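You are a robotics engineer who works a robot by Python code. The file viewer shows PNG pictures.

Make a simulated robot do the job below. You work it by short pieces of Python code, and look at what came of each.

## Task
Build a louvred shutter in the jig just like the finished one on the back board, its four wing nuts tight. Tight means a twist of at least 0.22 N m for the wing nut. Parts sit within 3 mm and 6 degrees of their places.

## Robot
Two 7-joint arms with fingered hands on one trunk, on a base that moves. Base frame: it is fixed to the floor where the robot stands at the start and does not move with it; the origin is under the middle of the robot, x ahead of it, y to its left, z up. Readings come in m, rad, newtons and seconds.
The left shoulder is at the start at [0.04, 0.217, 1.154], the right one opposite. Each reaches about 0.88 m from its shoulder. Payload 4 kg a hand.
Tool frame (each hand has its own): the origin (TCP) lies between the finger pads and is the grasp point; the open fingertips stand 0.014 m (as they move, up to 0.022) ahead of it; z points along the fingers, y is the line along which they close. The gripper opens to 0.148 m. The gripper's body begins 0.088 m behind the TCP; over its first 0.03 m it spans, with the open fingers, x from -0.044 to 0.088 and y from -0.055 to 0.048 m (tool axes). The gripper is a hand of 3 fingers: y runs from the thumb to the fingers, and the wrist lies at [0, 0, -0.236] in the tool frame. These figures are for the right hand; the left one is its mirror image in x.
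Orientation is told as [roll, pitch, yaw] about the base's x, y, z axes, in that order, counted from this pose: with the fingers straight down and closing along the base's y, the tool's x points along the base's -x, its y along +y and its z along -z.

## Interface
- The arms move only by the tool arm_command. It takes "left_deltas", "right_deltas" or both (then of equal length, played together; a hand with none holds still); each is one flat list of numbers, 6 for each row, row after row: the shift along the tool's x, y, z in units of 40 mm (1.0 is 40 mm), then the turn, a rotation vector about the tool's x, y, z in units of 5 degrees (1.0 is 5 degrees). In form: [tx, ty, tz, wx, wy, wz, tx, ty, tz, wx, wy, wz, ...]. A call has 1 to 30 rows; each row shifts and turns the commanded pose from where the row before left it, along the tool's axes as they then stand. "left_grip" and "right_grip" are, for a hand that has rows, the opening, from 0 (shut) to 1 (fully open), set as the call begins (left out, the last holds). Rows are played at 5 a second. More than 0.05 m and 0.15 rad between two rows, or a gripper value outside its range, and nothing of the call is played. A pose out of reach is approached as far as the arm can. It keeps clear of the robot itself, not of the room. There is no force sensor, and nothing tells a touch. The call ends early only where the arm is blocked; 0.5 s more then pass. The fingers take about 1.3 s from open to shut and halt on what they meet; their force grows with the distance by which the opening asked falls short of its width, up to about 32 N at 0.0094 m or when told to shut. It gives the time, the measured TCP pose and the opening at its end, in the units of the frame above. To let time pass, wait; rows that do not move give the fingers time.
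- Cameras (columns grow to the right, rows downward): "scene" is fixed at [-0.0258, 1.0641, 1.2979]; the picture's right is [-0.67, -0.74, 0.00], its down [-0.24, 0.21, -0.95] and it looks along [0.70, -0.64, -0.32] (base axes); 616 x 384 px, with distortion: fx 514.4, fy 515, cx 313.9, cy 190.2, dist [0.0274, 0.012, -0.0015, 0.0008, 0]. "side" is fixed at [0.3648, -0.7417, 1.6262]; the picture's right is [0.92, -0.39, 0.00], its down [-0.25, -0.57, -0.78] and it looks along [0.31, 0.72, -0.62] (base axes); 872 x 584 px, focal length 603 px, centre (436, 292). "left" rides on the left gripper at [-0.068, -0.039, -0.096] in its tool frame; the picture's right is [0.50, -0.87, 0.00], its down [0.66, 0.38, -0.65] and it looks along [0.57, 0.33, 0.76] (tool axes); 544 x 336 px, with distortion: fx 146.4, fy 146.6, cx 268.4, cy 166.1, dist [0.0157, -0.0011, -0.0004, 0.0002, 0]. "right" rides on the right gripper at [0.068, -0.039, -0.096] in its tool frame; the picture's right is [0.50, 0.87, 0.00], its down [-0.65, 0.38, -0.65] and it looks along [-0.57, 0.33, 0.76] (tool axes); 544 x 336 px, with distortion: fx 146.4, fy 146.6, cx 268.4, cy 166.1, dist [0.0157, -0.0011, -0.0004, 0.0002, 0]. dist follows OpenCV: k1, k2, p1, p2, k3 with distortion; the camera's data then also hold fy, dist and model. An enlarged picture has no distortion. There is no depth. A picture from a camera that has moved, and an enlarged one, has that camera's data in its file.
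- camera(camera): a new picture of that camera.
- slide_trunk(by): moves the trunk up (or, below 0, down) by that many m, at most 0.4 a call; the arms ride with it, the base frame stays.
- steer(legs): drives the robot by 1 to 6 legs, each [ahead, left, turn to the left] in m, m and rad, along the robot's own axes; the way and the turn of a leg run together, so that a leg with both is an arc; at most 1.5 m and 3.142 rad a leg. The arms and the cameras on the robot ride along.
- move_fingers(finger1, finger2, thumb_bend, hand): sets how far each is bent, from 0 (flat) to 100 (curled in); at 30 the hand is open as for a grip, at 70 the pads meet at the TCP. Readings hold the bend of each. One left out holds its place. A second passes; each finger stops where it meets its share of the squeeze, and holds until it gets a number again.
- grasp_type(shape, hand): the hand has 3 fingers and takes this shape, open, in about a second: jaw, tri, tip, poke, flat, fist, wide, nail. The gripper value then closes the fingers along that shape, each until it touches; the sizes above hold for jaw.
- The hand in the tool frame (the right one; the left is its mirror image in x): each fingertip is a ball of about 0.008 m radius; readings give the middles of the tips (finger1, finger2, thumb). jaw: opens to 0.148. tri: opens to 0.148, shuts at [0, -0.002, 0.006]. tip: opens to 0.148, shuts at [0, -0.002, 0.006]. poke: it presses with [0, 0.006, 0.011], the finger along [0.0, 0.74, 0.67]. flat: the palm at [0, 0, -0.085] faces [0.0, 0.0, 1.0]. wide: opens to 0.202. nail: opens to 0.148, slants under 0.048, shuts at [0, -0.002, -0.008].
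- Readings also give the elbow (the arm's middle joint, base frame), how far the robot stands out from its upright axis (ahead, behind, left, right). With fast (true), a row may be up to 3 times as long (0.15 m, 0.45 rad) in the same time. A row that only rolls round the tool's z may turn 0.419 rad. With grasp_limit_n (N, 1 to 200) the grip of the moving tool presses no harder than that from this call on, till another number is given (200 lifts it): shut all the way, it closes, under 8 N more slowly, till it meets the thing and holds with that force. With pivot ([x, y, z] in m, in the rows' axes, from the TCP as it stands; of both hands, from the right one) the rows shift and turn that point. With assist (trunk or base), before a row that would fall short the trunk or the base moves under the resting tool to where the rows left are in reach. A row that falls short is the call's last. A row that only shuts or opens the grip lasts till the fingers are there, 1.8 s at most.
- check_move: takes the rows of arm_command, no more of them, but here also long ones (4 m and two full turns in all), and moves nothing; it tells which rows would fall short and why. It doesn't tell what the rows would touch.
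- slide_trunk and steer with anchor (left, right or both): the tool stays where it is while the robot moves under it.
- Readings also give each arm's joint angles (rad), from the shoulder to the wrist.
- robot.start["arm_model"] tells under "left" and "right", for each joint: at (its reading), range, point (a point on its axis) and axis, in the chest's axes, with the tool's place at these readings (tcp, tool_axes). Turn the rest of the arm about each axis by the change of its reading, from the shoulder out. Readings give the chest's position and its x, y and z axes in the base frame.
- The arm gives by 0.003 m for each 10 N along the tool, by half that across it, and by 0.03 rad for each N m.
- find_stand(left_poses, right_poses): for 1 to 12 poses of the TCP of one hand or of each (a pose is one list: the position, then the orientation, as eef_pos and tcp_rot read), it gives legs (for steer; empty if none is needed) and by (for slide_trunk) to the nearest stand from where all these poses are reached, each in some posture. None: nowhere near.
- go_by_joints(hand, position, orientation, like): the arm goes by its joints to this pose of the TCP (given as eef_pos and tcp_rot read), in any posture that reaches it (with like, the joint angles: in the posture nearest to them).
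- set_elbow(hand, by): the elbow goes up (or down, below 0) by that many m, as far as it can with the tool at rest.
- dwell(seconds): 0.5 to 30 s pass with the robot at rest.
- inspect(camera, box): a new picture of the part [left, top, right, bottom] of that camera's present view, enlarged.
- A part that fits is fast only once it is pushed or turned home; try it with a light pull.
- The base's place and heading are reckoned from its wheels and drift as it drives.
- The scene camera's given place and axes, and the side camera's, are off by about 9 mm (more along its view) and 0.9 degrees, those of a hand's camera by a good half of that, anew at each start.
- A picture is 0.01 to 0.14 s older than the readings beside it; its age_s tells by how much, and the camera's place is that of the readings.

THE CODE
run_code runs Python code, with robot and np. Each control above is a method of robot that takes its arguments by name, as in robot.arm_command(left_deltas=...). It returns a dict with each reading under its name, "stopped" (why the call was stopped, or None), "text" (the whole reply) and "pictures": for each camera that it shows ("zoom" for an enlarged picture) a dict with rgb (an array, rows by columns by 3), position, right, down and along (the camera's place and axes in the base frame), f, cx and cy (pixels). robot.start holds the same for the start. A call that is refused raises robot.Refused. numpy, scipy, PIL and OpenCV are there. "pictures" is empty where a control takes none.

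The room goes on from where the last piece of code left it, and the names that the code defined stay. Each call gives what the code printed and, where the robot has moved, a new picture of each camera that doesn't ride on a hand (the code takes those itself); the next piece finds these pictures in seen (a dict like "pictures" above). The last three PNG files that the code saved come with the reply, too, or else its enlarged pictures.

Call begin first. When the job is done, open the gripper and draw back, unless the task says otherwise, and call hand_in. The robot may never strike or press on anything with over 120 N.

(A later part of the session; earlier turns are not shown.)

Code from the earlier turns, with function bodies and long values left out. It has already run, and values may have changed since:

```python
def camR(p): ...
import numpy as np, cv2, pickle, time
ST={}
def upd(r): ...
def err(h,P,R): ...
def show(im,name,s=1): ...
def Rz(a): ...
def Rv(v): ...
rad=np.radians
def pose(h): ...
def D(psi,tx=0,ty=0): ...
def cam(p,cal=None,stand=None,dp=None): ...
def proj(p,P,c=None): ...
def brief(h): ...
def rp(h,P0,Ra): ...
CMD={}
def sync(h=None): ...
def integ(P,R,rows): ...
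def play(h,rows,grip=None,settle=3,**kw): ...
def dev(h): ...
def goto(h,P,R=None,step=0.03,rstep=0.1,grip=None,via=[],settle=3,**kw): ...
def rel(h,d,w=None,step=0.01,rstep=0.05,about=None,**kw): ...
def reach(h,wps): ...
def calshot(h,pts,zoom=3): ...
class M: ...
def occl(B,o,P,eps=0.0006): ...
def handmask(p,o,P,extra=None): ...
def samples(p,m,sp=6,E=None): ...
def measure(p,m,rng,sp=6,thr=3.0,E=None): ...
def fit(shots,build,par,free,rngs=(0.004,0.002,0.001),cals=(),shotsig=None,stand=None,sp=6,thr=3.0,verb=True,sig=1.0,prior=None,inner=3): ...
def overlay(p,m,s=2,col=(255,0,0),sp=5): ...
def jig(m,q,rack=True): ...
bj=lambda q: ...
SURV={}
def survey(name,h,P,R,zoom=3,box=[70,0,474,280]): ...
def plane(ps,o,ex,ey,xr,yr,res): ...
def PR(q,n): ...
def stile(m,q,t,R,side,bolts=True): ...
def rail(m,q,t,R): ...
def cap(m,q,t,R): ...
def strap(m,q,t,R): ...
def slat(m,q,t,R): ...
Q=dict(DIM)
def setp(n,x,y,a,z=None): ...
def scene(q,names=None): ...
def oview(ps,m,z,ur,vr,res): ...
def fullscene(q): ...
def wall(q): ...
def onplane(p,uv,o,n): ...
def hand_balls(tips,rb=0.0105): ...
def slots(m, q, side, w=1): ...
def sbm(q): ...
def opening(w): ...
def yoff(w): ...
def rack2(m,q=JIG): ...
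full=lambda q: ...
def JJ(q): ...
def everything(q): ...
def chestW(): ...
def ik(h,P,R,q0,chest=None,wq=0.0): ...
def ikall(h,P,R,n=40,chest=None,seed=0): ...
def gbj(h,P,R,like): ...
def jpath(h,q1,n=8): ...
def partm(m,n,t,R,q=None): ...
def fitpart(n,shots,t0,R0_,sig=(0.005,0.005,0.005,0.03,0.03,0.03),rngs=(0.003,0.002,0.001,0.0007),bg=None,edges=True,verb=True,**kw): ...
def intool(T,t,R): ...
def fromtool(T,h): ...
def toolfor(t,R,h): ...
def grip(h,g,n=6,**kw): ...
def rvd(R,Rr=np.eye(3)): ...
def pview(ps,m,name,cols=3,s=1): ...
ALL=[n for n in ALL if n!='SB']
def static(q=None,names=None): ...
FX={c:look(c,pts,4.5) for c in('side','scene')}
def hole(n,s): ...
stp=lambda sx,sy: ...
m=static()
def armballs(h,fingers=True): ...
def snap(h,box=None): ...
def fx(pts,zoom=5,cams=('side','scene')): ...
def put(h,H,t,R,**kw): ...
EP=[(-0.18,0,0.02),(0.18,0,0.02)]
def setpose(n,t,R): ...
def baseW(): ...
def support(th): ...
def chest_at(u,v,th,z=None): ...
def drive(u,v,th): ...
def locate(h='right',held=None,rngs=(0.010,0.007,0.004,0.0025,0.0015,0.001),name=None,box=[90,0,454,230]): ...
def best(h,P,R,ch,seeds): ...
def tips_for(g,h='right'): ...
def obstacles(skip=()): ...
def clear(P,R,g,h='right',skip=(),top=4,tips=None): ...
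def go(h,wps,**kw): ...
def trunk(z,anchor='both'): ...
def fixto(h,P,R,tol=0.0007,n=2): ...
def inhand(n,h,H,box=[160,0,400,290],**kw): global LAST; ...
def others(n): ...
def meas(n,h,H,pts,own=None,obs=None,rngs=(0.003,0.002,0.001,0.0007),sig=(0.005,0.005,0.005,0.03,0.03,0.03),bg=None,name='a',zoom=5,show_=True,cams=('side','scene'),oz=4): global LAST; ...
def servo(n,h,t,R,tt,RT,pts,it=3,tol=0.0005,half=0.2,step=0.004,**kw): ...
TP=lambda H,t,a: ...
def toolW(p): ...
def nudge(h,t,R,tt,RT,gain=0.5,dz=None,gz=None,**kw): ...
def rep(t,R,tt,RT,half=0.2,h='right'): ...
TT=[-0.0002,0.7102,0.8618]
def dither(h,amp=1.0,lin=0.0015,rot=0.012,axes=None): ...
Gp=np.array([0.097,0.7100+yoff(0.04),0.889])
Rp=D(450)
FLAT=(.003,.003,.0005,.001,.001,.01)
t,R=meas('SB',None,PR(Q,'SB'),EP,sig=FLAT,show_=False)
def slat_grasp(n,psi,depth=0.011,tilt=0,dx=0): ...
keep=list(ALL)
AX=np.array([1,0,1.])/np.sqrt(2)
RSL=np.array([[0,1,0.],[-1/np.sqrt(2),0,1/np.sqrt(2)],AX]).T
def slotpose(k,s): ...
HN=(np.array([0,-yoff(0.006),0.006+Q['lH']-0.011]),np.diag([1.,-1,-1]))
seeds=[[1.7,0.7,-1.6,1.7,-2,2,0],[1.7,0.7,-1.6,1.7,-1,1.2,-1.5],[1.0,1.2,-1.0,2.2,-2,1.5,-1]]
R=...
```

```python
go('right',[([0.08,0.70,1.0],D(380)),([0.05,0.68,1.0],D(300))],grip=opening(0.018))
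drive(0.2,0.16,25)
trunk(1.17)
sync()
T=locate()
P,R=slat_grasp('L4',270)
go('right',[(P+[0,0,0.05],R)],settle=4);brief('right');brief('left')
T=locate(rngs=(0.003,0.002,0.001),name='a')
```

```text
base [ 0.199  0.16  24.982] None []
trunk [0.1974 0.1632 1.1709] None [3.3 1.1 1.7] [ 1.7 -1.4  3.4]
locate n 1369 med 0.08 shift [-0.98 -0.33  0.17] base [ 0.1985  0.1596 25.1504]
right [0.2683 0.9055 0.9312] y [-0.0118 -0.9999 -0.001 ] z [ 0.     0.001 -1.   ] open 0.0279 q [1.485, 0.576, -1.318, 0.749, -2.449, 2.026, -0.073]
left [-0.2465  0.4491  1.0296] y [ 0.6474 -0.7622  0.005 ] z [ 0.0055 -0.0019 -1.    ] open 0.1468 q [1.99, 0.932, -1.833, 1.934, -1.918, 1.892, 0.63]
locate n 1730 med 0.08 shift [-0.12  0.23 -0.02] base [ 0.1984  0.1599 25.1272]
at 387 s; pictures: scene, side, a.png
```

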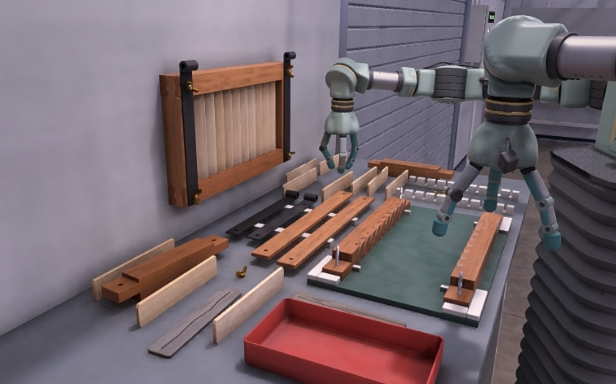

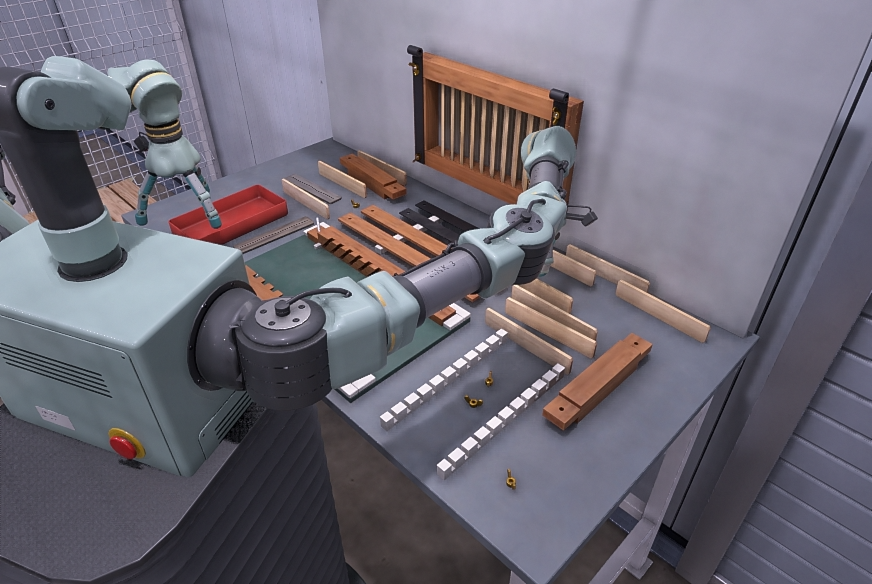

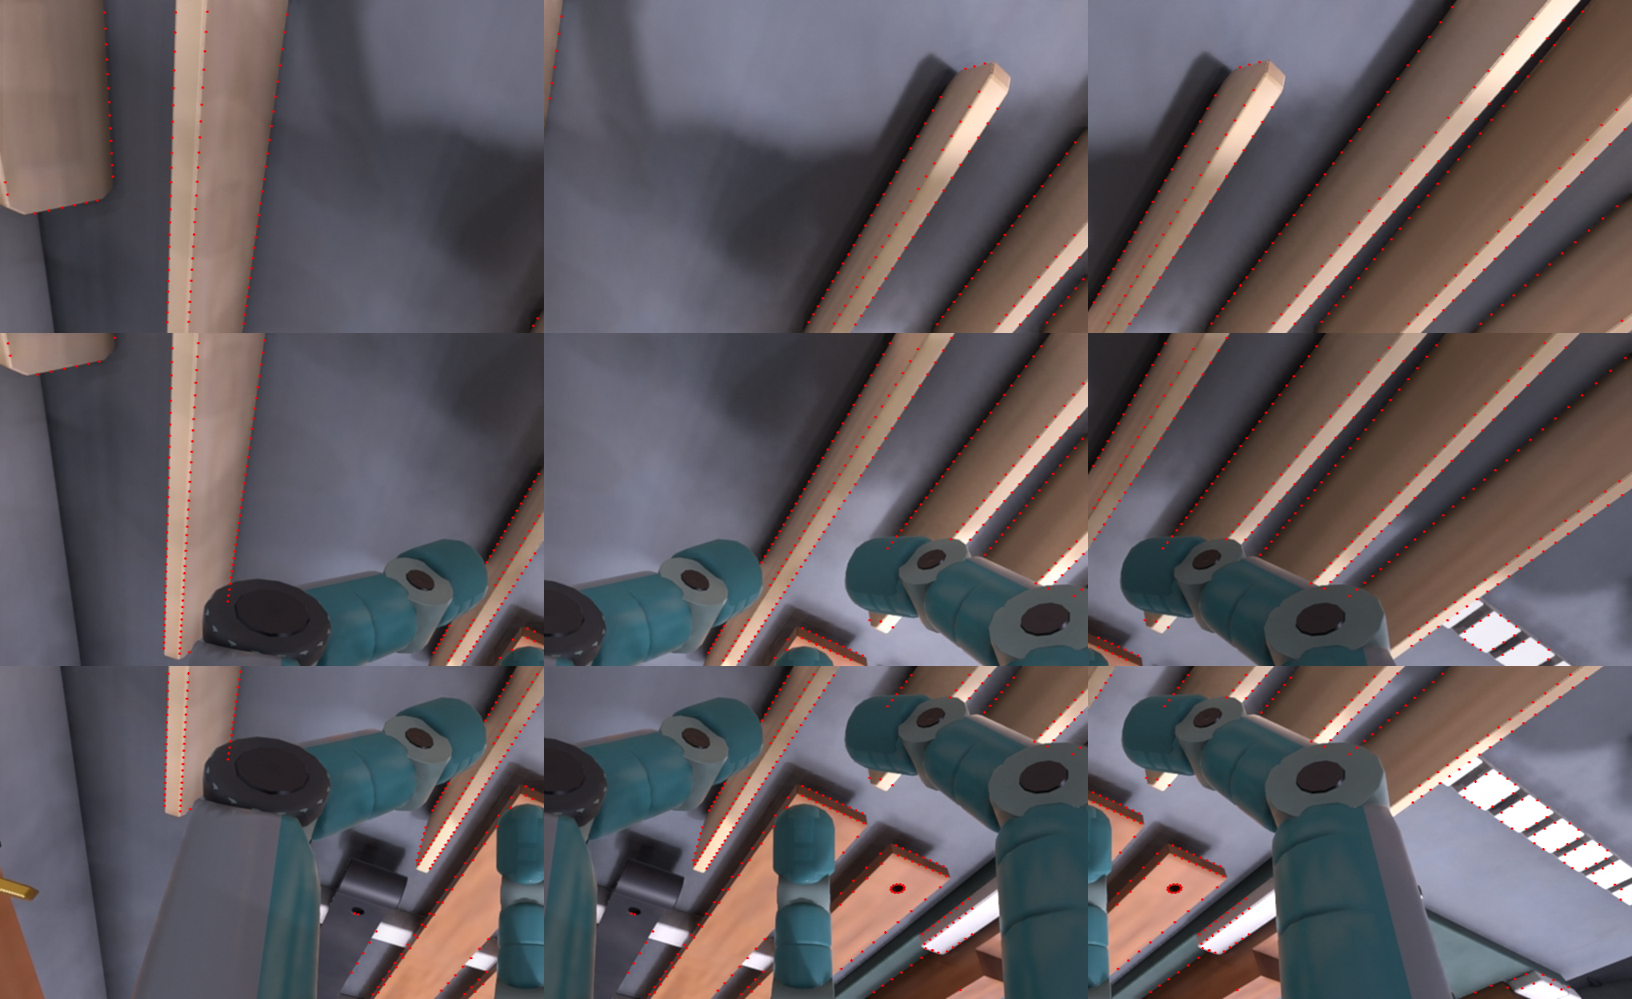

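```python
fixto('right',P+[0,0,0.025],R,n=1) if False else None
goto('right',P+[0,0,0.025],R,step=0.01);fixto('right',P+[0,0,0.025],R,n=1)
rel('right',[0,0,-0.025],step=0.007);print(err('right',P,R))
grip('right',opening(0.007),4);grip('right',opening(0.000))
ALL.remove('L4')
rel('right',[0,0,0.012],step=0.004)
HS_=inhand('L4','right',HN,box=[140,0,400,260],sig=(.003,.003,.003,.1,.05,.05),rngs=(0.004,0.003,0.002,0.001,0.0007))
pview(LAST[0],partm(M(),'L4',*fromtool(toolW(LAST[0][0]),HS_)),'a',2)
```

```text
fixto [0.1 0.5 0.4] [-1.   0.  -0.7]
(array([ 0.0016,  0.0006, -0.0002]), array([-0.001 ,  0.    ,  0.0013]))
grip 0.0139 [[0.0097, 0.0041, 0.0039], [-0.0092, 0.0054, 0.0041], [0.0, -0.0136, 0.0053]] [-0.1  0.2 -0.2] [ 2.   2.  -2.7]
grip 0.0149 [[0.0057, 0.005, 0.0017], [-0.0056, 0.0049, 0.0017], [-0.0003, -0.0112, 0.003]] [-0.1  0.4 -0.7] [ 2.   2.  -2.7]
in hand [-0.5 -3.6 43.6] change [-0.5  0.1  9.7] [ 4.26 -6.66  0.71] z 0.8529 [[0.0057, 0.005, 0.0017], [-0.0056, 0.0049, 0.0017], [-0.0003, -0.0112, 0.003]]
at 395 s; pictures: scene, side, a.png
```

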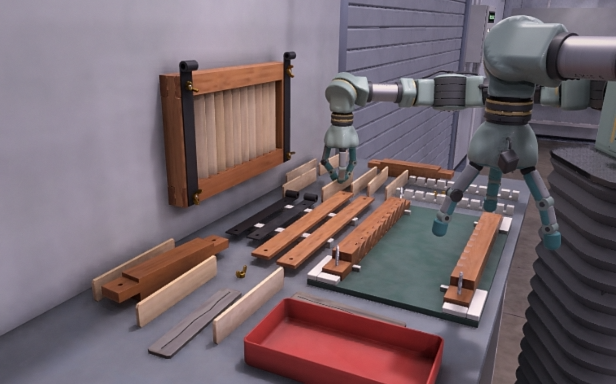

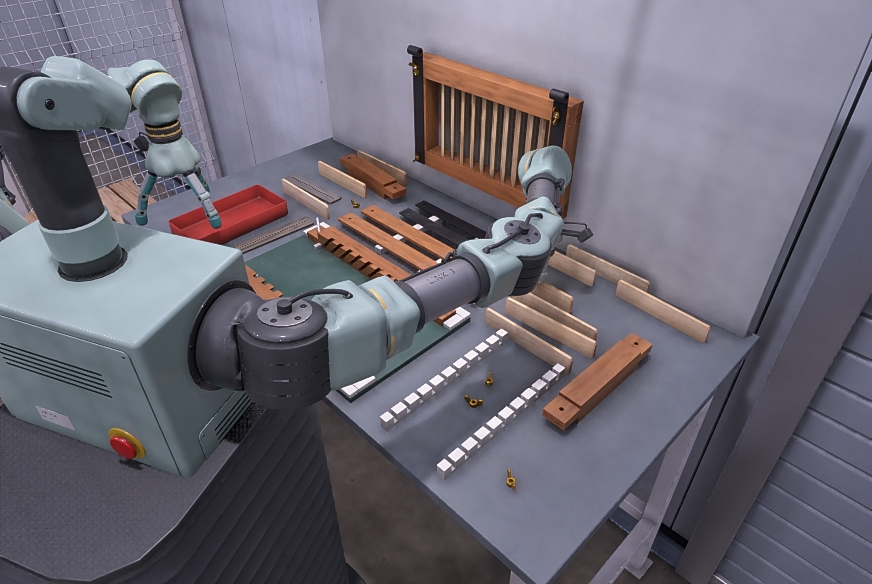

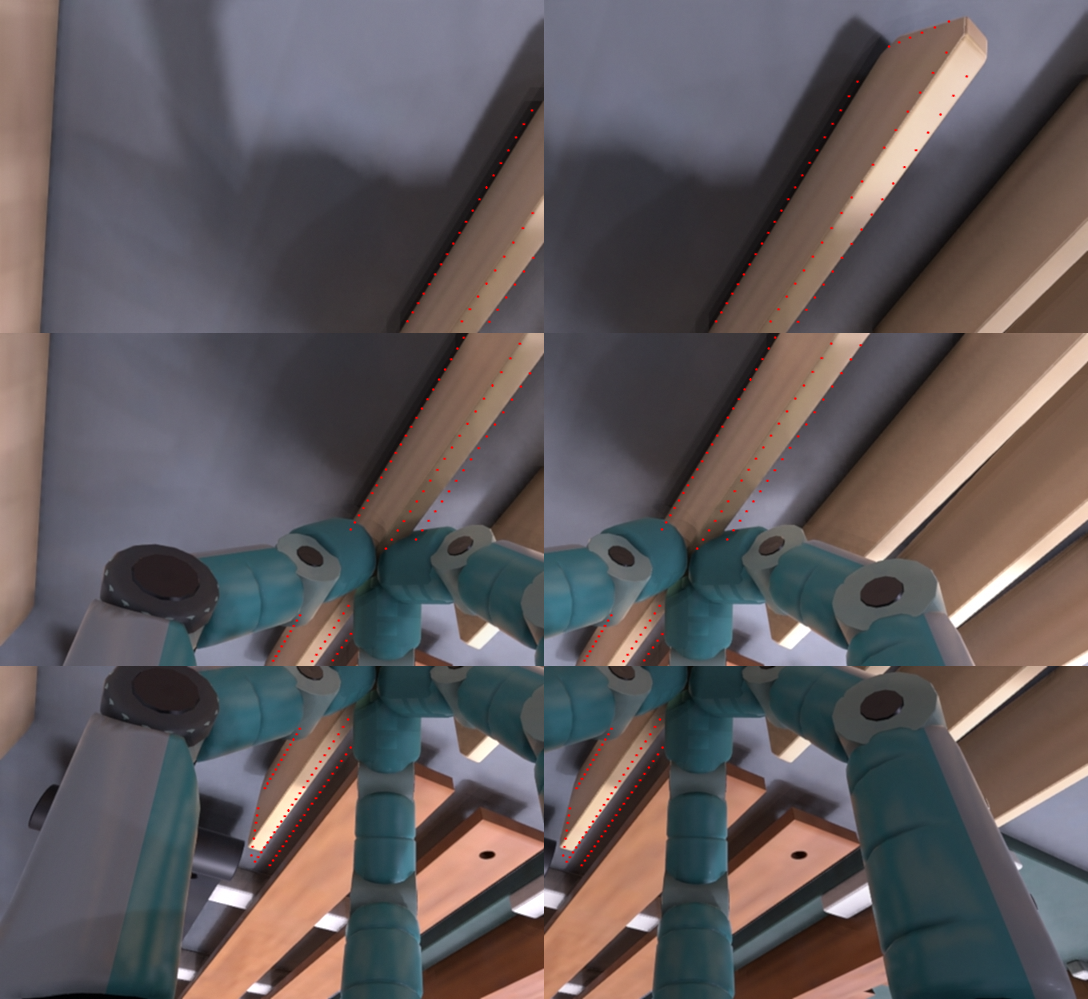

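```python
def drawtips(p,im,h,s=1):
    P,R=pose(h);c=cam(p)
    for tp in np.array(ST[h+'_fingertips'])@R.T+P:
        uv=proj(p,tp)[0];r=0.008*p['K'][0]/((tp-c[0])@c[1][:,2])
        cv2.circle(im,(int((uv[0]+.5)*s),int((uv[1]+.5)*s)),int(r*s),(255,255,0),1,cv2.LINE_AA)
    return im
ALL.append('L4')
ps=fx([pose('right')[0]],6)
p=ps[1][0];im=drawtips(p,overlay(p,static(),2),'right',2);show(im,'a')
p=snap('right',[225,110,315,166]);show(drawtips(p,overlay(p,static(),2),'right',2),'b')
print(pose('right'))
```

```text
(array([0.2668, 0.904 , 0.8953]), array([[ 0.9999, -0.0122,  0.    ],
       [-0.0122, -0.9999,  0.001 ],
       [ 0.    , -0.001 , -1.    ]]))
at 395 s; pictures: a.png, b.png
```

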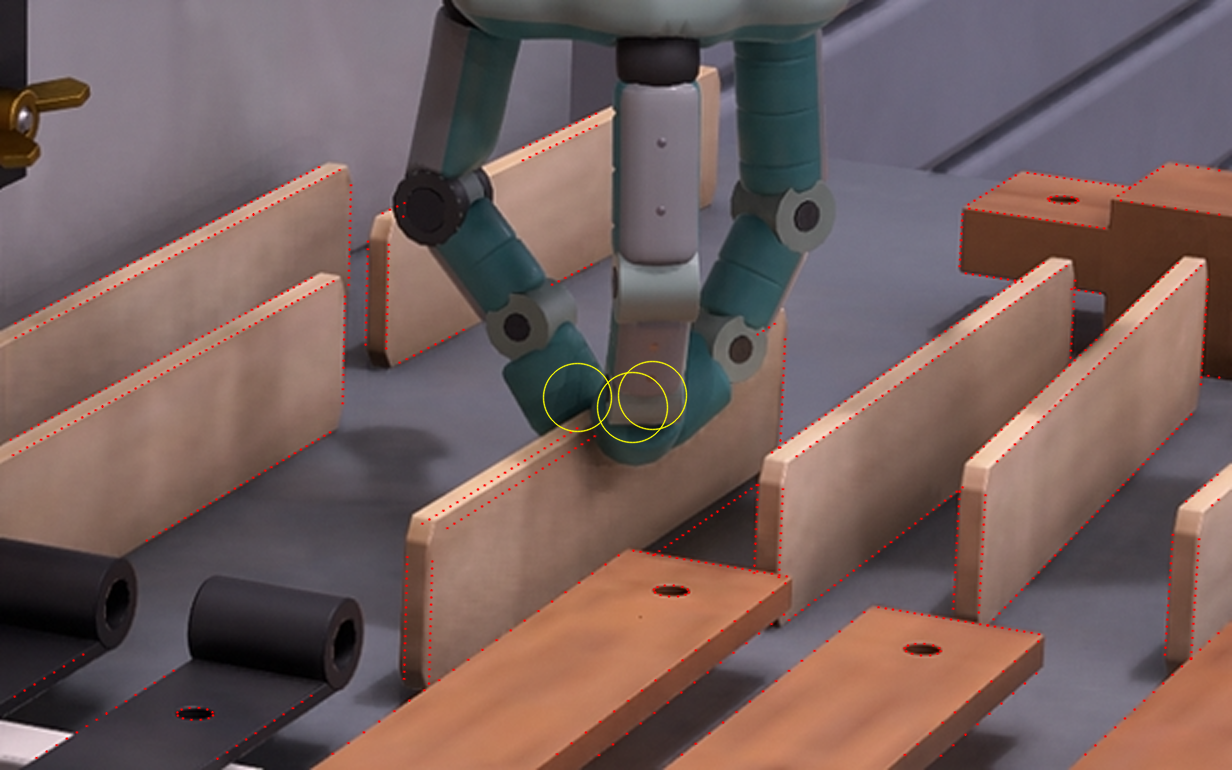

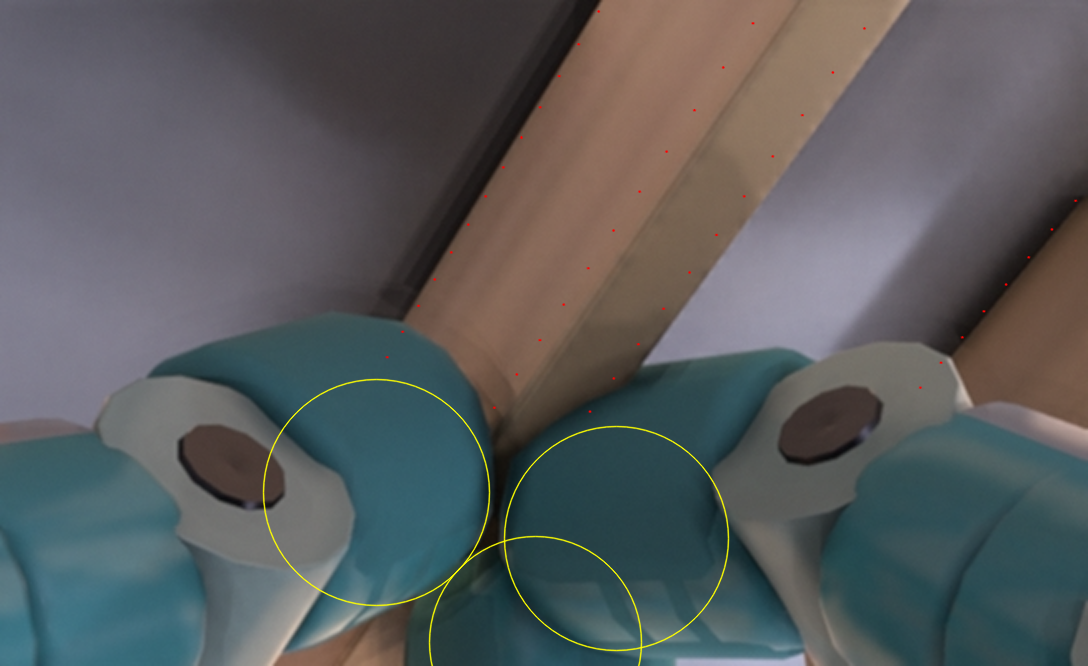

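```python
rel('right',[0,0,-0.003],step=0.002)
grip('right',opening(0.018))
t,R=meas('L4',None,PR(Q,'L4'),[(-0.07,0,0.02),(0.07,0,0.02)],own=('right',[140,0,400,260]),sig=(.004,.004,.0005,.002,.002,.05),rngs=(0.004,0.003,0.002,0.001),show_=False);setpose('L4',t,R);print(t,rvd(R))
P,R=slat_grasp('L4',270,depth=0.015)
fixto('right',P,R,n=2)
grip('right',0,n=10,grasp_limit_n=6)
grip('right',0,n=5)
ALL.remove('L4');H0=intool(pose('right'),*PR(Q,'L4'));print(H0[0])
rel('right',[0,0,0.012],step=0.004)
SS=(.003,.003,.003,.1,.05,.05)
HS_=inhand('L4','right',H0,box=[140,0,400,260],sig=SS,rngs=(0.004,0.003,0.002,0.001,0.0007))
upd(robot.dwell(seconds=3))
HS_=inhand('L4','right',HS_,box=[140,0,400,260],sig=SS)
pview(LAST[0],partm(M(),'L4',*fromtool(toolW(LAST[0][0]),HS_)),'a',2)
```

```text
grip 0.0287 [[0.02, 0.0109, 0.0065], [-0.0202, 0.0107, 0.0058], [-0.0005, -0.0227, 0.0059]] [ 0.6  0.2 -1.1] [ 2.   2.  -2.7]
n 4361 med|r| mm 0.07 x=0.0002(0.1) y=0.0014(0.0) z=-0.0001(0.1) rx=-0.0001(1.1) ry=0.0005(0.7) rz=-0.0065(0.4)
[0.267  0.9087 0.8494] [-0.01  0.03 -1.11]
fixto [ 0.6  0.2 -0.5] [0.  1.  3.8]
grip 0.0057 [[0.0072, 0.0046, 0.0053], [-0.0061, 0.0033, 0.0063], [0.0002, -0.0128, 0.0055]] [ 0.7  2.  -1.8] [3.  0.9 2.8]
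grip 0.0056 [[0.0062, 0.0041, 0.0053], [-0.0068, 0.0035, 0.0061], [0.0002, -0.0128, 0.0055]] [ 0.6  2.  -1.8] [3.  0.9 2.8]
[ 0.0008 -0.0039  0.0304]
in hand [ 2.4 -2.8 36.8] change [1.6 1.1 6.4] [ 0.21 -2.67  1.93] z 0.857 [[0.0062, 0.0041, 0.0053], [-0.0068, 0.0035, 0.0061], [0.0002, -0.0128, 0.0055]]
in hand [ 2.4 -2.8 36.9] change [0.1 0.  0.1] [ 0.02 -0.05  0.02] z 0.8568 [[0.0062, 0.0041, 0.0053], [-0.0068, 0.0035, 0.0061], [0.0002, -0.0128, 0.0055]]
at 408 s; pictures: scene, side, a.png
```

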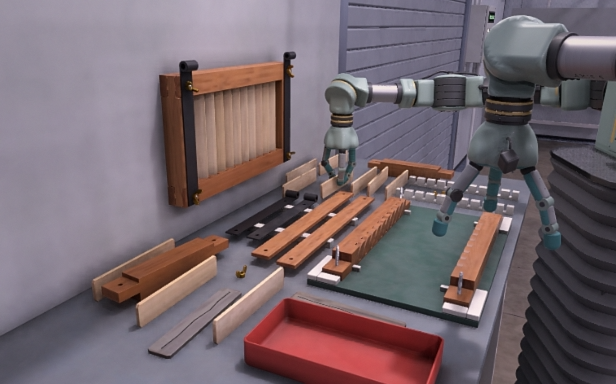

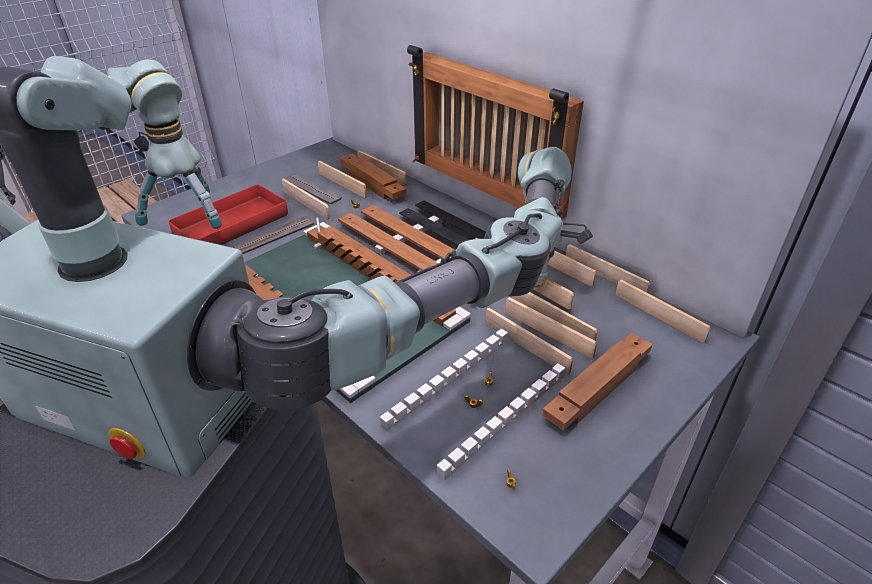

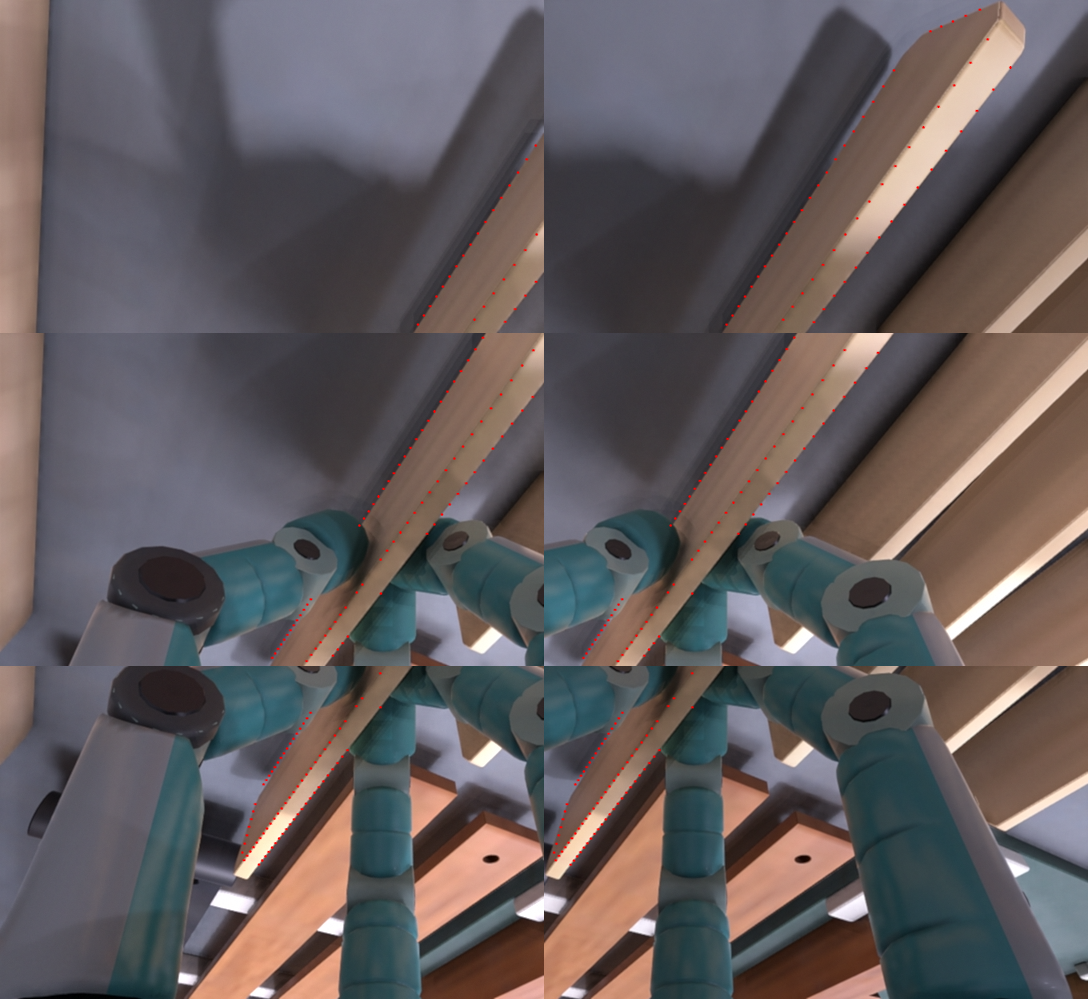

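```python
rel('right',[0,0,-0.007],step=0.002)
grip('right',opening(0.018))
def refit(n,own=[140,0,400,260],h='right',**kw):
    t,R=meas(n,None,PR(Q,n),[(-0.07,0,0.02),(0.07,0,0.02)],own=(h,own),sig=(.004,.004,.0005,.002,.002,.05),rngs=(0.004,0.003,0.002,0.001),show_=False,**kw);setpose(n,t,R);print(n,t,rvd(R))
refit('L4')
P,R=slat_grasp('L4',270,depth=0.020)
fixto('right',P,R,n=2)
grip('right',0,n=12,grasp_limit_n=8)
ALL.remove('L4');H0=intool(pose('right'),*PR(Q,'L4'));print(H0[0])
ih=lambda H:inhand('L4','right',H,box=[140,0,400,260],sig=SS,rngs=(0.004,0.003,0.002,0.001,0.0007))
H1=ih(H0)
for dz in(0.002,0.002,0.002,0,0,0.002):
    rel('right',[0,0,dz],step=0.002);print(dz,end=' ');H1=ih(H1)
```

```text
grip 0.0301 [[0.0187, 0.0115, 0.006], [-0.0201, 0.0114, 0.0056], [0.0001, -0.0228, 0.0051]] [ 0.9  0.9 -1.1] [3.  0.9 2.8]
n 4275 med|r| mm 0.07 x=0.0005(0.1) y=0.0004(0.0) z=0.0000(0.1) rx=-0.0001(1.1) ry=0.0000(0.7) rz=-0.0186(0.4)
L4 [0.2675 0.9091 0.8494] [-0.01  0.03 -2.18]
fixto [-1.  -0.6  0.2] [2.1 1.9 3.2]
grip 0.0038 [[0.0057, 0.0047, 0.0066], [-0.0068, 0.0043, 0.0059], [-0.0001, -0.0128, 0.0054]] [ 1.1  1.1 -0.9] [-1.1 -3.  -3.7]
[-0.0012 -0.0028  0.0243]
in hand [ 1.3 -2.5 31. ] change [2.5 0.2 6.6] [ 0.26 -2.67  1.36] z 0.8426 [[0.0057, 0.0047, 0.0066], [-0.0068, 0.0043, 0.0059], [-0.0001, -0.0128, 0.0054]]
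0.002 in hand [ 1.4 -2.5 31.3] change [0.1 0.  0.3] [ 0.12 -0.27  0.18] z 0.8437 [[0.0057, 0.0047, 0.0066], [-0.0068, 0.0043, 0.0059], [-0.0001, -0.0128, 0.0054]]
0.002 in hand [ 1.4 -2.5 31.3] change [ 0. -0.  0.] [ 0.04 -0.07  0.03] z 0.8465 [[0.0057, 0.0047, 0.0066], [-0.0068, 0.0043, 0.0059], [-0.0001, -0.0128, 0.0054]]
0.002 in hand [-0.6 -3.4 27. ] change [-2.1 -0.9 -4.4] [-0.83  2.66 -0.88] z 0.8537 [[0.0057, 0.0047, 0.0066], [-0.0059, 0.0054, 0.0058], [-0.0001, -0.0128, 0.0054]]
0 in hand [-0.7 -3.  27.1] change [-0.1  0.3  0.1] [-0.18 -0.8   0.04] z 0.8535 [[0.0057, 0.0047, 0.0066], [-0.0059, 0.0054, 0.0058], [-0.0005, -0.0114, 0.0053]]
0 in hand [-0.6 -3.  27.2] change [0.1 0.  0.1] [ 0.04 -0.06  0.03] z 0.8534 [[0.0057, 0.0047, 0.0066], [-0.0059, 0.0054, 0.0058], [-0.0005, -0.0114, 0.0053]]
0.002 in hand [-0.2 -2.8 28.2] change [0.4 0.2 0.9] [ 0.26 -0.34  0.16] z 0.8542 [[0.0057, 0.0047, 0.0066], [-0.0059, 0.0054, 0.0058], [-0.0005, -0.0114, 0.0053]]
at 423 s; pictures: scene, side, 922_zoom.png, 923_zoom.png, 924_zoom.png
```

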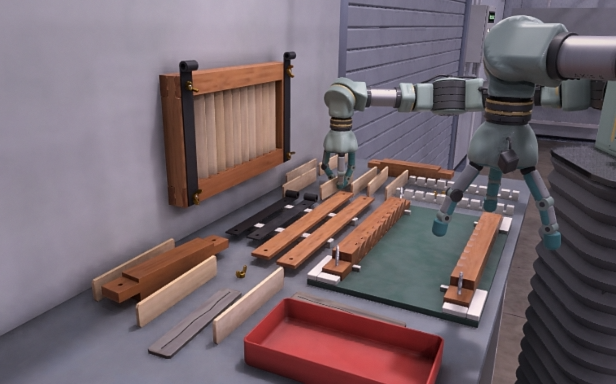

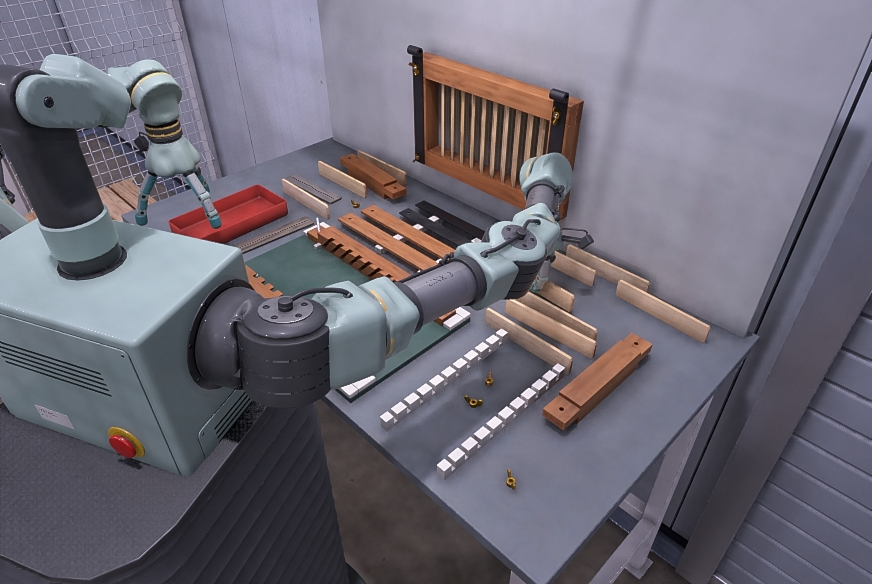

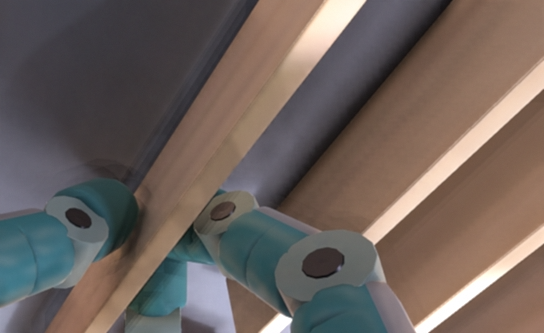

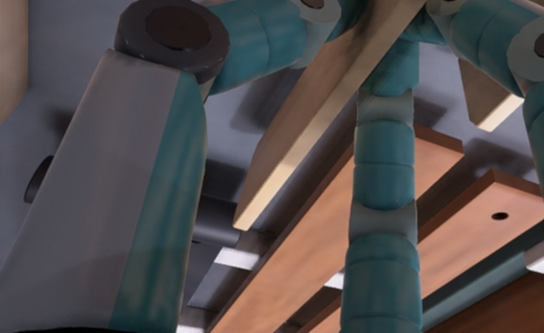

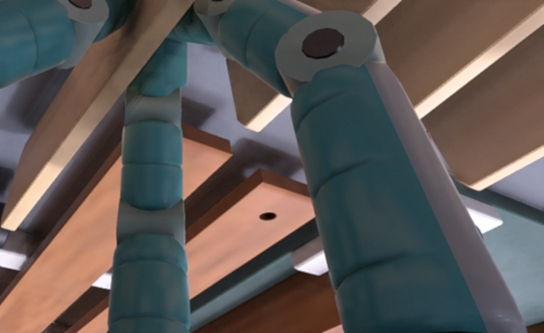

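```python
lib13=r'''
def slat(m,q,t,R):
    m.at(t,R);L,T,H=q['lL'],q['lT'],q['lH'];c=q.get('lc',0.003);e=.0007
    m.box([-L+c,-T,0],[L-c,T,H],'');m.box([-L,-T,c],[L,T,H-c],'')
    for sy in(-1,1):
        for k in range(4):
            a,b=-L+c+k*(L-c)/2,-L+c+(k+1)*(L-c)/2
            m.edge([a,sy*T,H],[b,sy*T,H],(0,0,1),(0,sy,0));m.edge([a,sy*T,0],[b,sy*T,0],(0,0,-1),(0,sy,0),w=.7)
        for sx in(-1,1):
            m.edge([sx*L,sy*T,c],[sx*L,sy*T,H-c],(sx,0,0),(0,sy,0),w=3)
            m.edge([sx*L,sy*T,H-c],[sx*(L-c),sy*T,H],(sx*.7,0,.7),(0,sy,0),w=3);m.edge([sx*L,sy*T,c],[sx*(L-c),sy*T,0],(sx*.7,0,-.7),(0,sy,0),w=3)
    for sx in(-1,1):
        m.edge([sx*(L-c),-T+e,H],[sx*(L-c),T-e,H],(0,0,1),(sx*.7,0,.7),w=4);m.edge([sx*L,-T+e,H-c],[sx*L,T-e,H-c],(sx,0,0),(sx*.7,0,.7),w=4)
    return m
'''
exec(lib13);Q['lc']=0.003
names=['L1','L2','L3','L5','L6','L7','L8','L9','L10']
fp2={n+k:(0.001 if k!='a' else 0.01) for n in names for k in 'xya'}
ALL0=dict(Q)
fit([FX['side'],FX['scene'],SURV['r2'],SURV['l1']],lambda q:scene(q,names+['R1','R2','C1','C2']),Q,{**fp2,'lc':.001,'lL':.001,'lH':.001,'lT':.0005},rngs=(0.001,0.0007),sp=5)
LP=[(-0.07,0,0.02),(0.07,0,0.02)]
t,R=meas('L4','right',(np.array([-0.0012,-0.0028,0.0243]),H0[1]),LP,own=('right',[140,0,400,260]),sig=SS,rngs=(0.002,0.0015,0.001,0.0007),zoom=6,name='b')
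print(intool(toolW(LAST[-1][0]),t,R),t)
pview([LAST[-1][1],LAST[-1][4]],partm(M(),'L4',t,R),'a',1,2)
```

```text
n 13838 med|r| mm 0.07 L1x=0.3636(0.0) L1y=0.7681(0.0) L1a=0.0005(0.3) L2x=0.3702(0.0) L2y=0.8266(0.0) L2a=0.0638(0.3) L3x=0.3523(0.0) L3y=0.8618(0.0) L3a=0.0008(0.4) L5x=0.2475(0.0) L5y=1.0152(0.0) L5a=0.0002(0.4) L6x=0.4946(0.1) L6y=1.0214(0.1) L6a=-0.0499(0.6) L7x=0.3451(0.1) L7y=1.0597(0.0) L7a=0.0047(0.6) L8x=-0.3664(0.1) L8y=0.7862(0.0) L8a=-0.0092(0.3) L9x=-0.3839(0.0) L9y=0.9171(0.0) L9a=0.0091(0.3) L10x=-0.3594(0.1) L10y=1.0357(0.0) L10a=0.0057(0.6) lc=0.0029(0.0) lL=0.0990(0.0) lH=0.0388(0.0) lT=0.0030(0.0)
n 4383 med|r| mm 0.08 x=-0.0005(0.0) y=0.0017(0.0) z=-0.0005(0.0) rx=-0.0255(0.8) ry=0.0061(0.5) rz=-0.0060(0.3)
(array([-0.0018, -0.0035,  0.0245]), array([[ 1.    ,  0.0036,  0.0081],
       [ 0.0038, -0.9997, -0.0224],
       [ 0.008 ,  0.0225, -0.9997]])) [0.2683 0.9101 0.8573]
at 423 s; pictures: b.png, a.png
```

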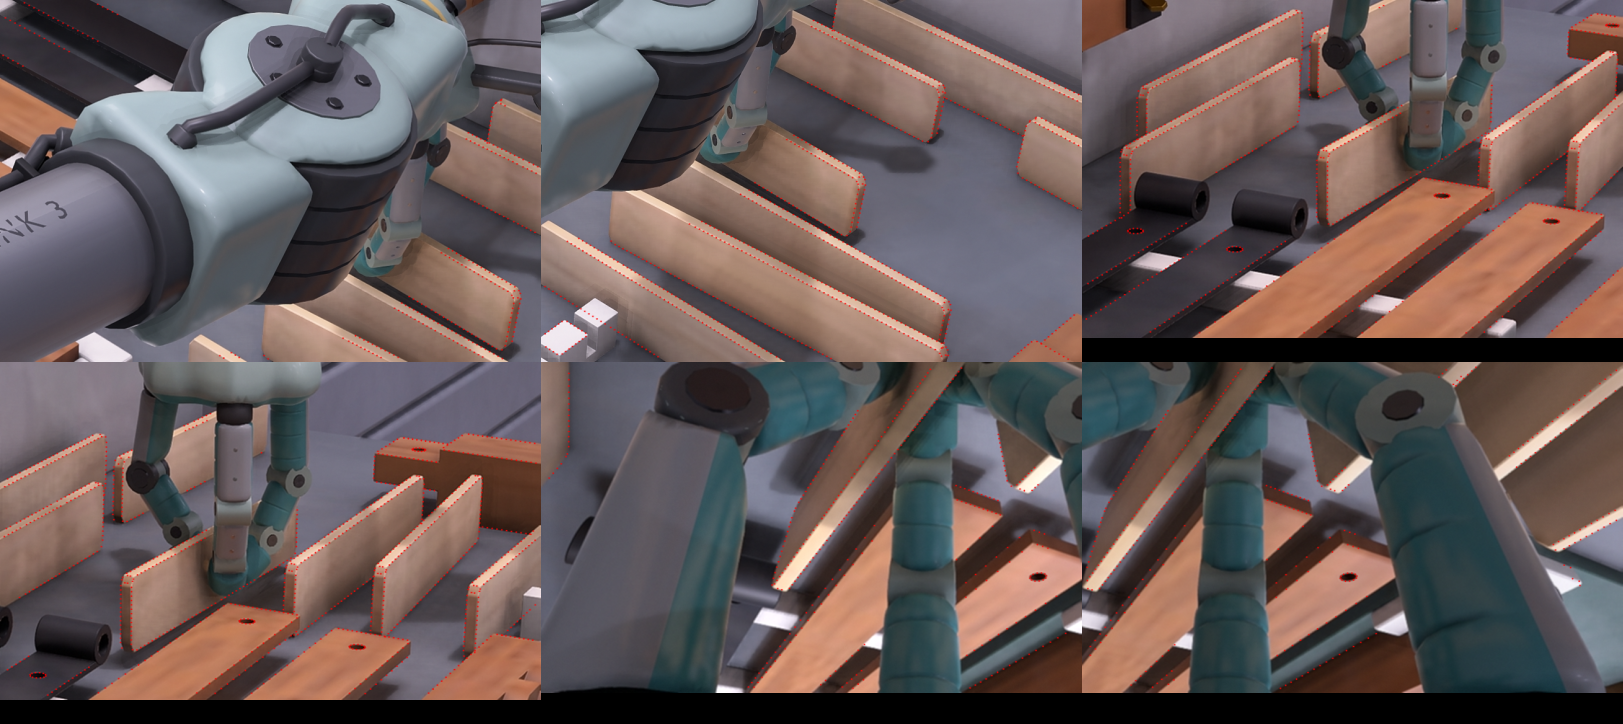

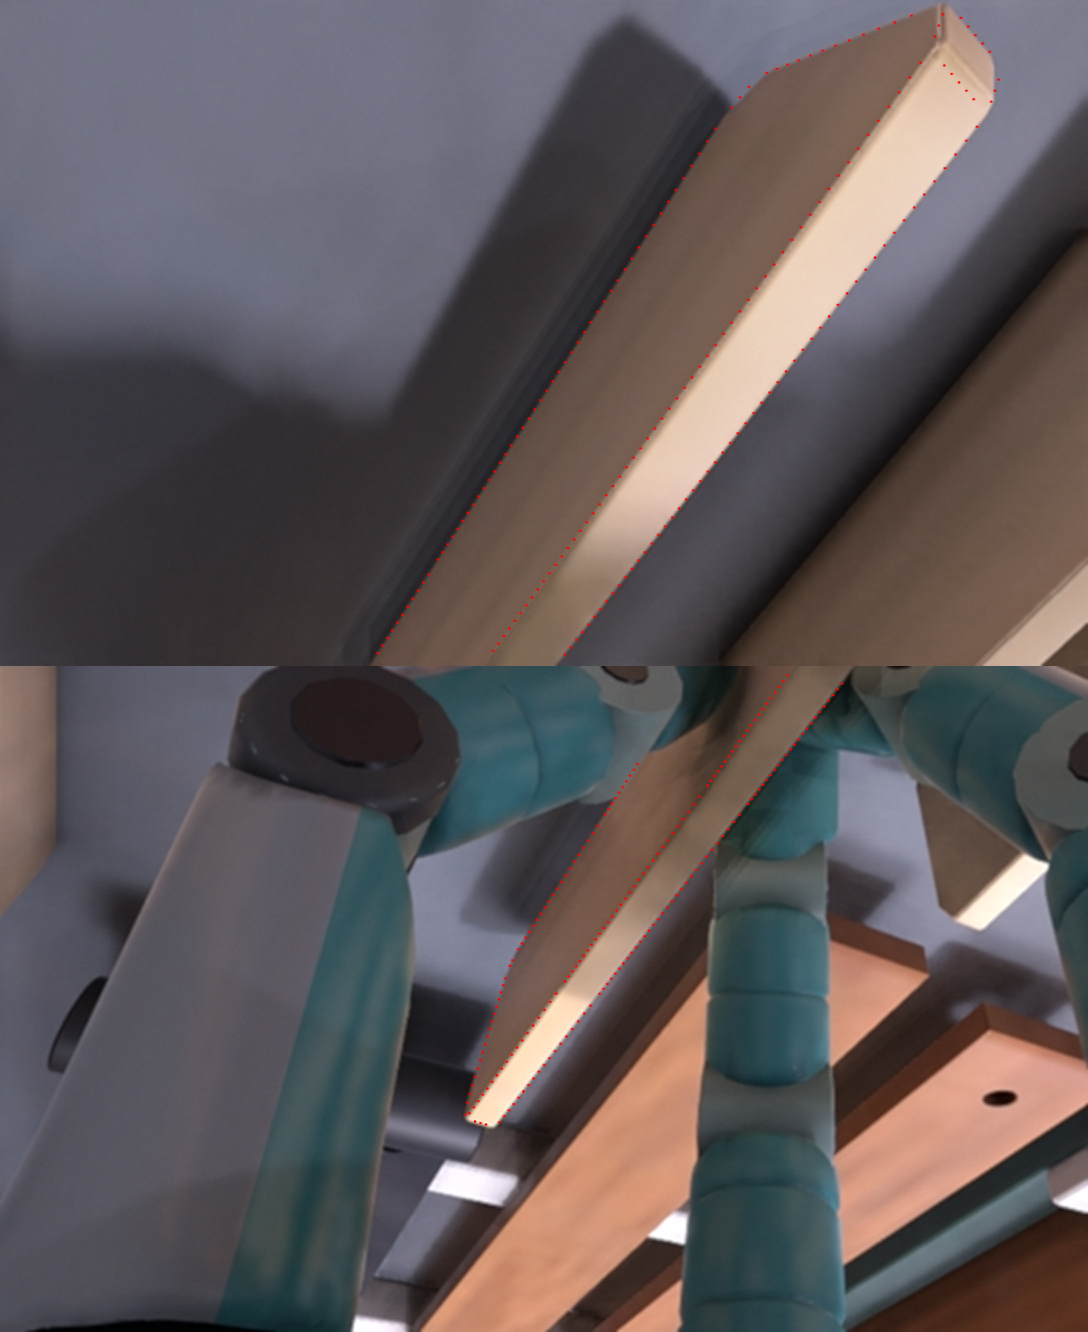

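```python
rel('right',[0,0,-0.008],step=0.002)
grip('right',opening(0.018))
Q['L4y']=0.9095;refit('L4')
def slat_meas(n,h,H,rngs=(0.002,0.0015,0.001,0.0007),sig=SS,**kw):
    t,R=meas(n,h,H,LP,own=('right',[150,0,390,260]),sig=sig,rngs=rngs,zoom=6,**kw)
    Hn=intool(toolW(LAST[-1][0]),t,R);print('  in hand',np.round(Hn[0]*1000,1),rvd(Hn[1],np.diag([1.,-1,-1])),ST['right_fingertips']);return t,R,Hn
P,R=slat_grasp('L4',270,depth=0.013)
fixto('right',P,R,n=2)
grip('right',0,n=12,grasp_limit_n=8)
ALL.remove('L4');H0=intool(pose('right'),*PR(Q,'L4'));print(H0[0])
rel('right',[0,0,0.015],step=0.004)
t,R,HL=slat_meas('L4','right',H0,rngs=(0.003,0.002,0.0015,0.001,0.0007))
```

```text
grip 0.0292 [[0.0205, 0.0115, 0.0065], [-0.0184, 0.0104, 0.0057], [-0.0002, -0.0226, 0.0058]] [ 0.6  0.9 -1.3] [-1.1 -3.  -3.7]
n 4861 med|r| mm 0.07 x=-0.0002(0.0) y=0.0008(0.0) z=0.0000(0.0) rx=0.0015(0.8) ry=0.0012(0.5) rz=-0.0062(0.4)
L4 [0.2673 0.9103 0.8494] [ 0.08  0.1  -2.53]
fixto [0.7 0.1 0.1] [ 1.1  2.  -3. ]
grip 0.0063 [[0.0049, 0.0055, 0.0049], [-0.0085, 0.0058, 0.0045], [-0.0009, -0.0124, 0.0058]] [ 0.1  1.2 -2. ] [-3.2 -4.9 -0.7]
[ 0.0004 -0.0035  0.0312]
n 4409 med|r| mm 0.08 x=-0.0010(0.0) y=-0.0019(0.0) z=0.0004(0.0) rx=-0.0734(0.9) ry=0.0076(0.5) rz=-0.0052(0.3)
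  in hand [-0.5 -1.7 30.8] [-3.94 -0.68  0.54] [[0.0049, 0.0055, 0.0049], [-0.0085, 0.0058, 0.0045], [-0.0009, -0.0124, 0.0058]]
at 432 s; pictures: scene, side, a.png
```

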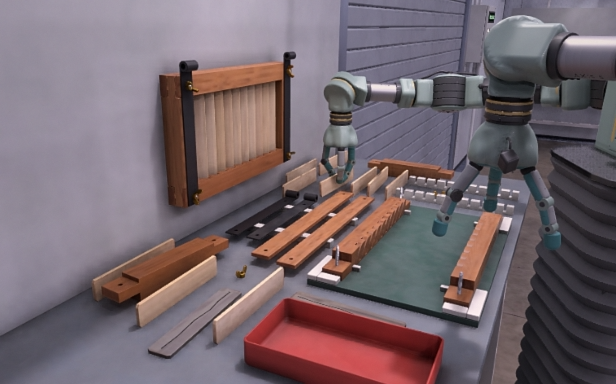

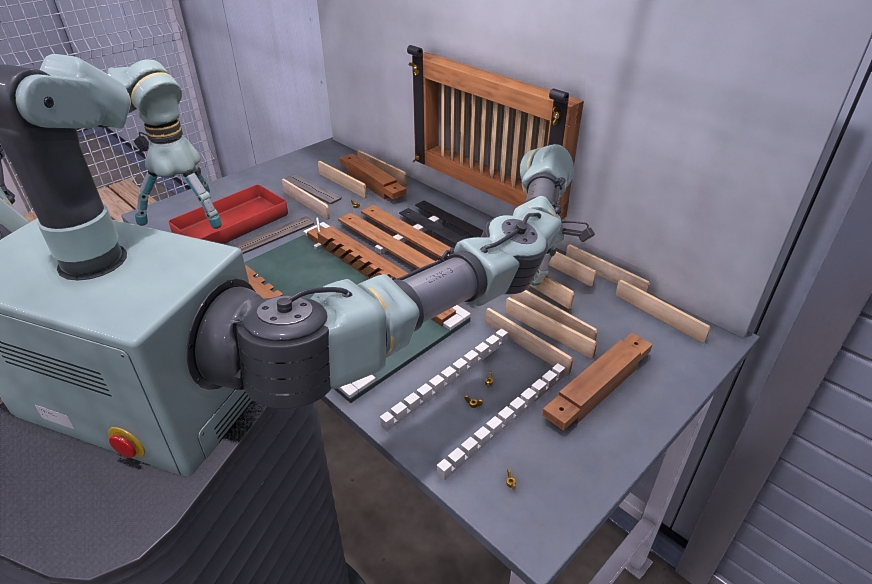

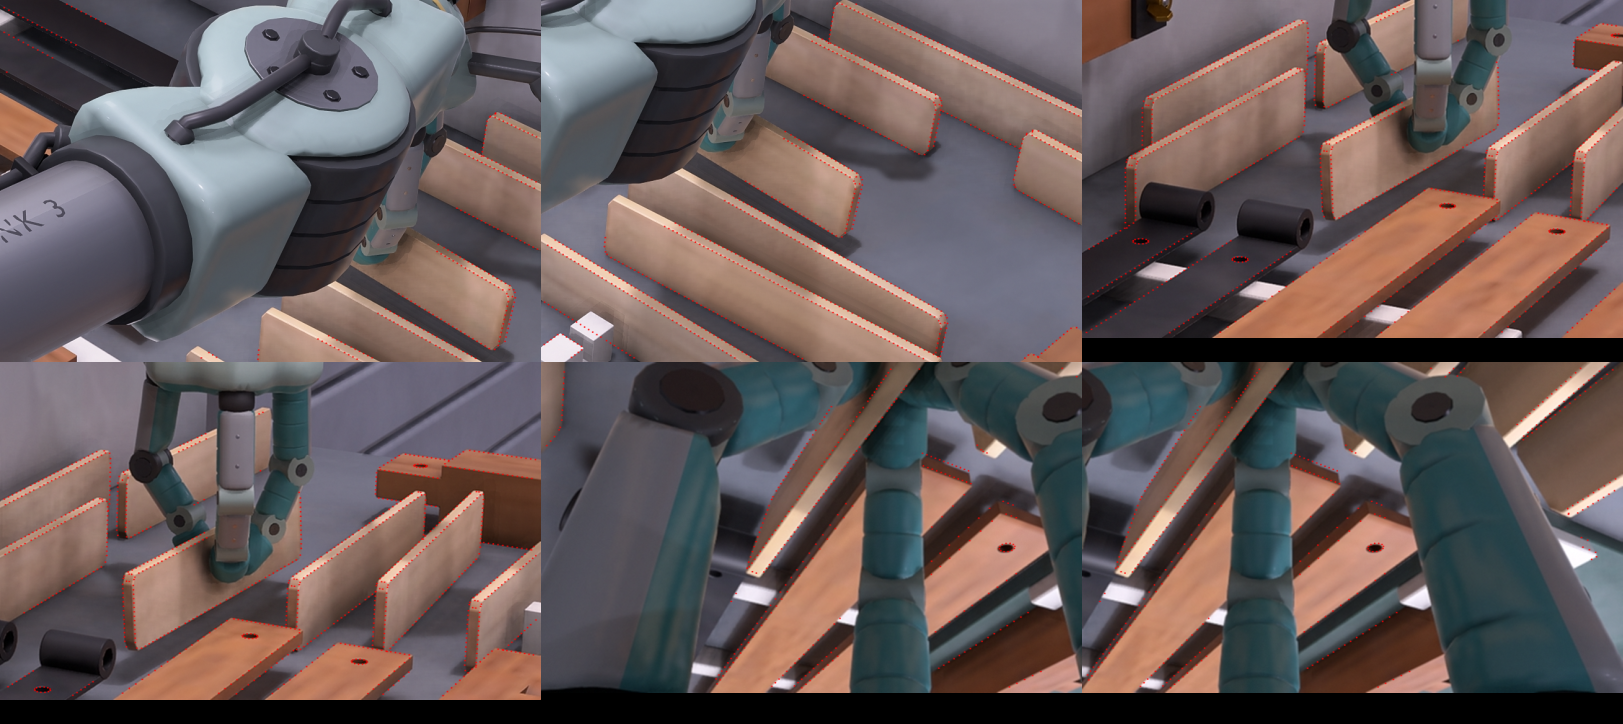

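```python
go('left',[([-0.27,0.46,1.04],D(340))])
def to_slot(k,H,s=0.045):
    P,R=CMD['right'];Pe,Re=toolfor(*slotpose(k,s),H)
    up=np.array([P[0],P[1],0.985]);mid=np.array([(P[0]+Pe[0])/2+0.03,min(P[1],0.74),0.99])
    wps=[(up,R,0.02),(mid,D(320)),(Pe+[0.03,0,0.06],Re),(Pe,Re,0.015)]
    go('right',wps,step=0.025,rstep=0.08,settle=4)
to_slot(0,HL);brief('right');print(ST['right_elbow'])
def frame(n=None):
    m=others(n)
    for s in('SA','SB'): m.at(*PR(Q,s));slots(m,Q,1 if s=='SB' else -1)
    return m
t,R,HL=slat_meas('L4','right',HL,rngs=(0.004,0.003,0.002,0.001,0.0007),obs='left',bg=frame('L4'))
def slot_err(k,t,R):
    t0,R0_=slotpose(k,0);e=[(t+R@[s*0.095,0,0]-t0)@R0_ for s in(-1,1)]
    print('  slot %d: ends (along,across,s) mm'%k,np.round(e[0]*1000-[-95,0,0],1),np.round(e[1]*1000-[95,0,0],1),'rot',np.round(rvd(R,R0_)@R0_,2),*dev('right'));return np.array(e)-[[-.095,0,0],[.095,0,0]]
e=slot_err(0,t,R)
m=frame('L4');partm(m,'L4',t,R);pview([p for s in LAST for p in s],m,'b',4,0.75)
```

```text
Traceback (most recent call last):
  File "code80", line 8, in <module>
    to_slot(0,HL);brief('right');print(ST['right_elbow'])
    ~~~~~~~^^^^^^
  File "code80", line 7, in to_slot
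    go('right',wps,step=0.025,rstep=0.08,settle=4)
    ~~^^^^^^^^^^^^^^^^^^^^^^^^^^^^^^^^^^^^^^^^^^^^
TypeError: goto() got multiple values for argument 'step'
at 434 s; pictures: scene, side
```

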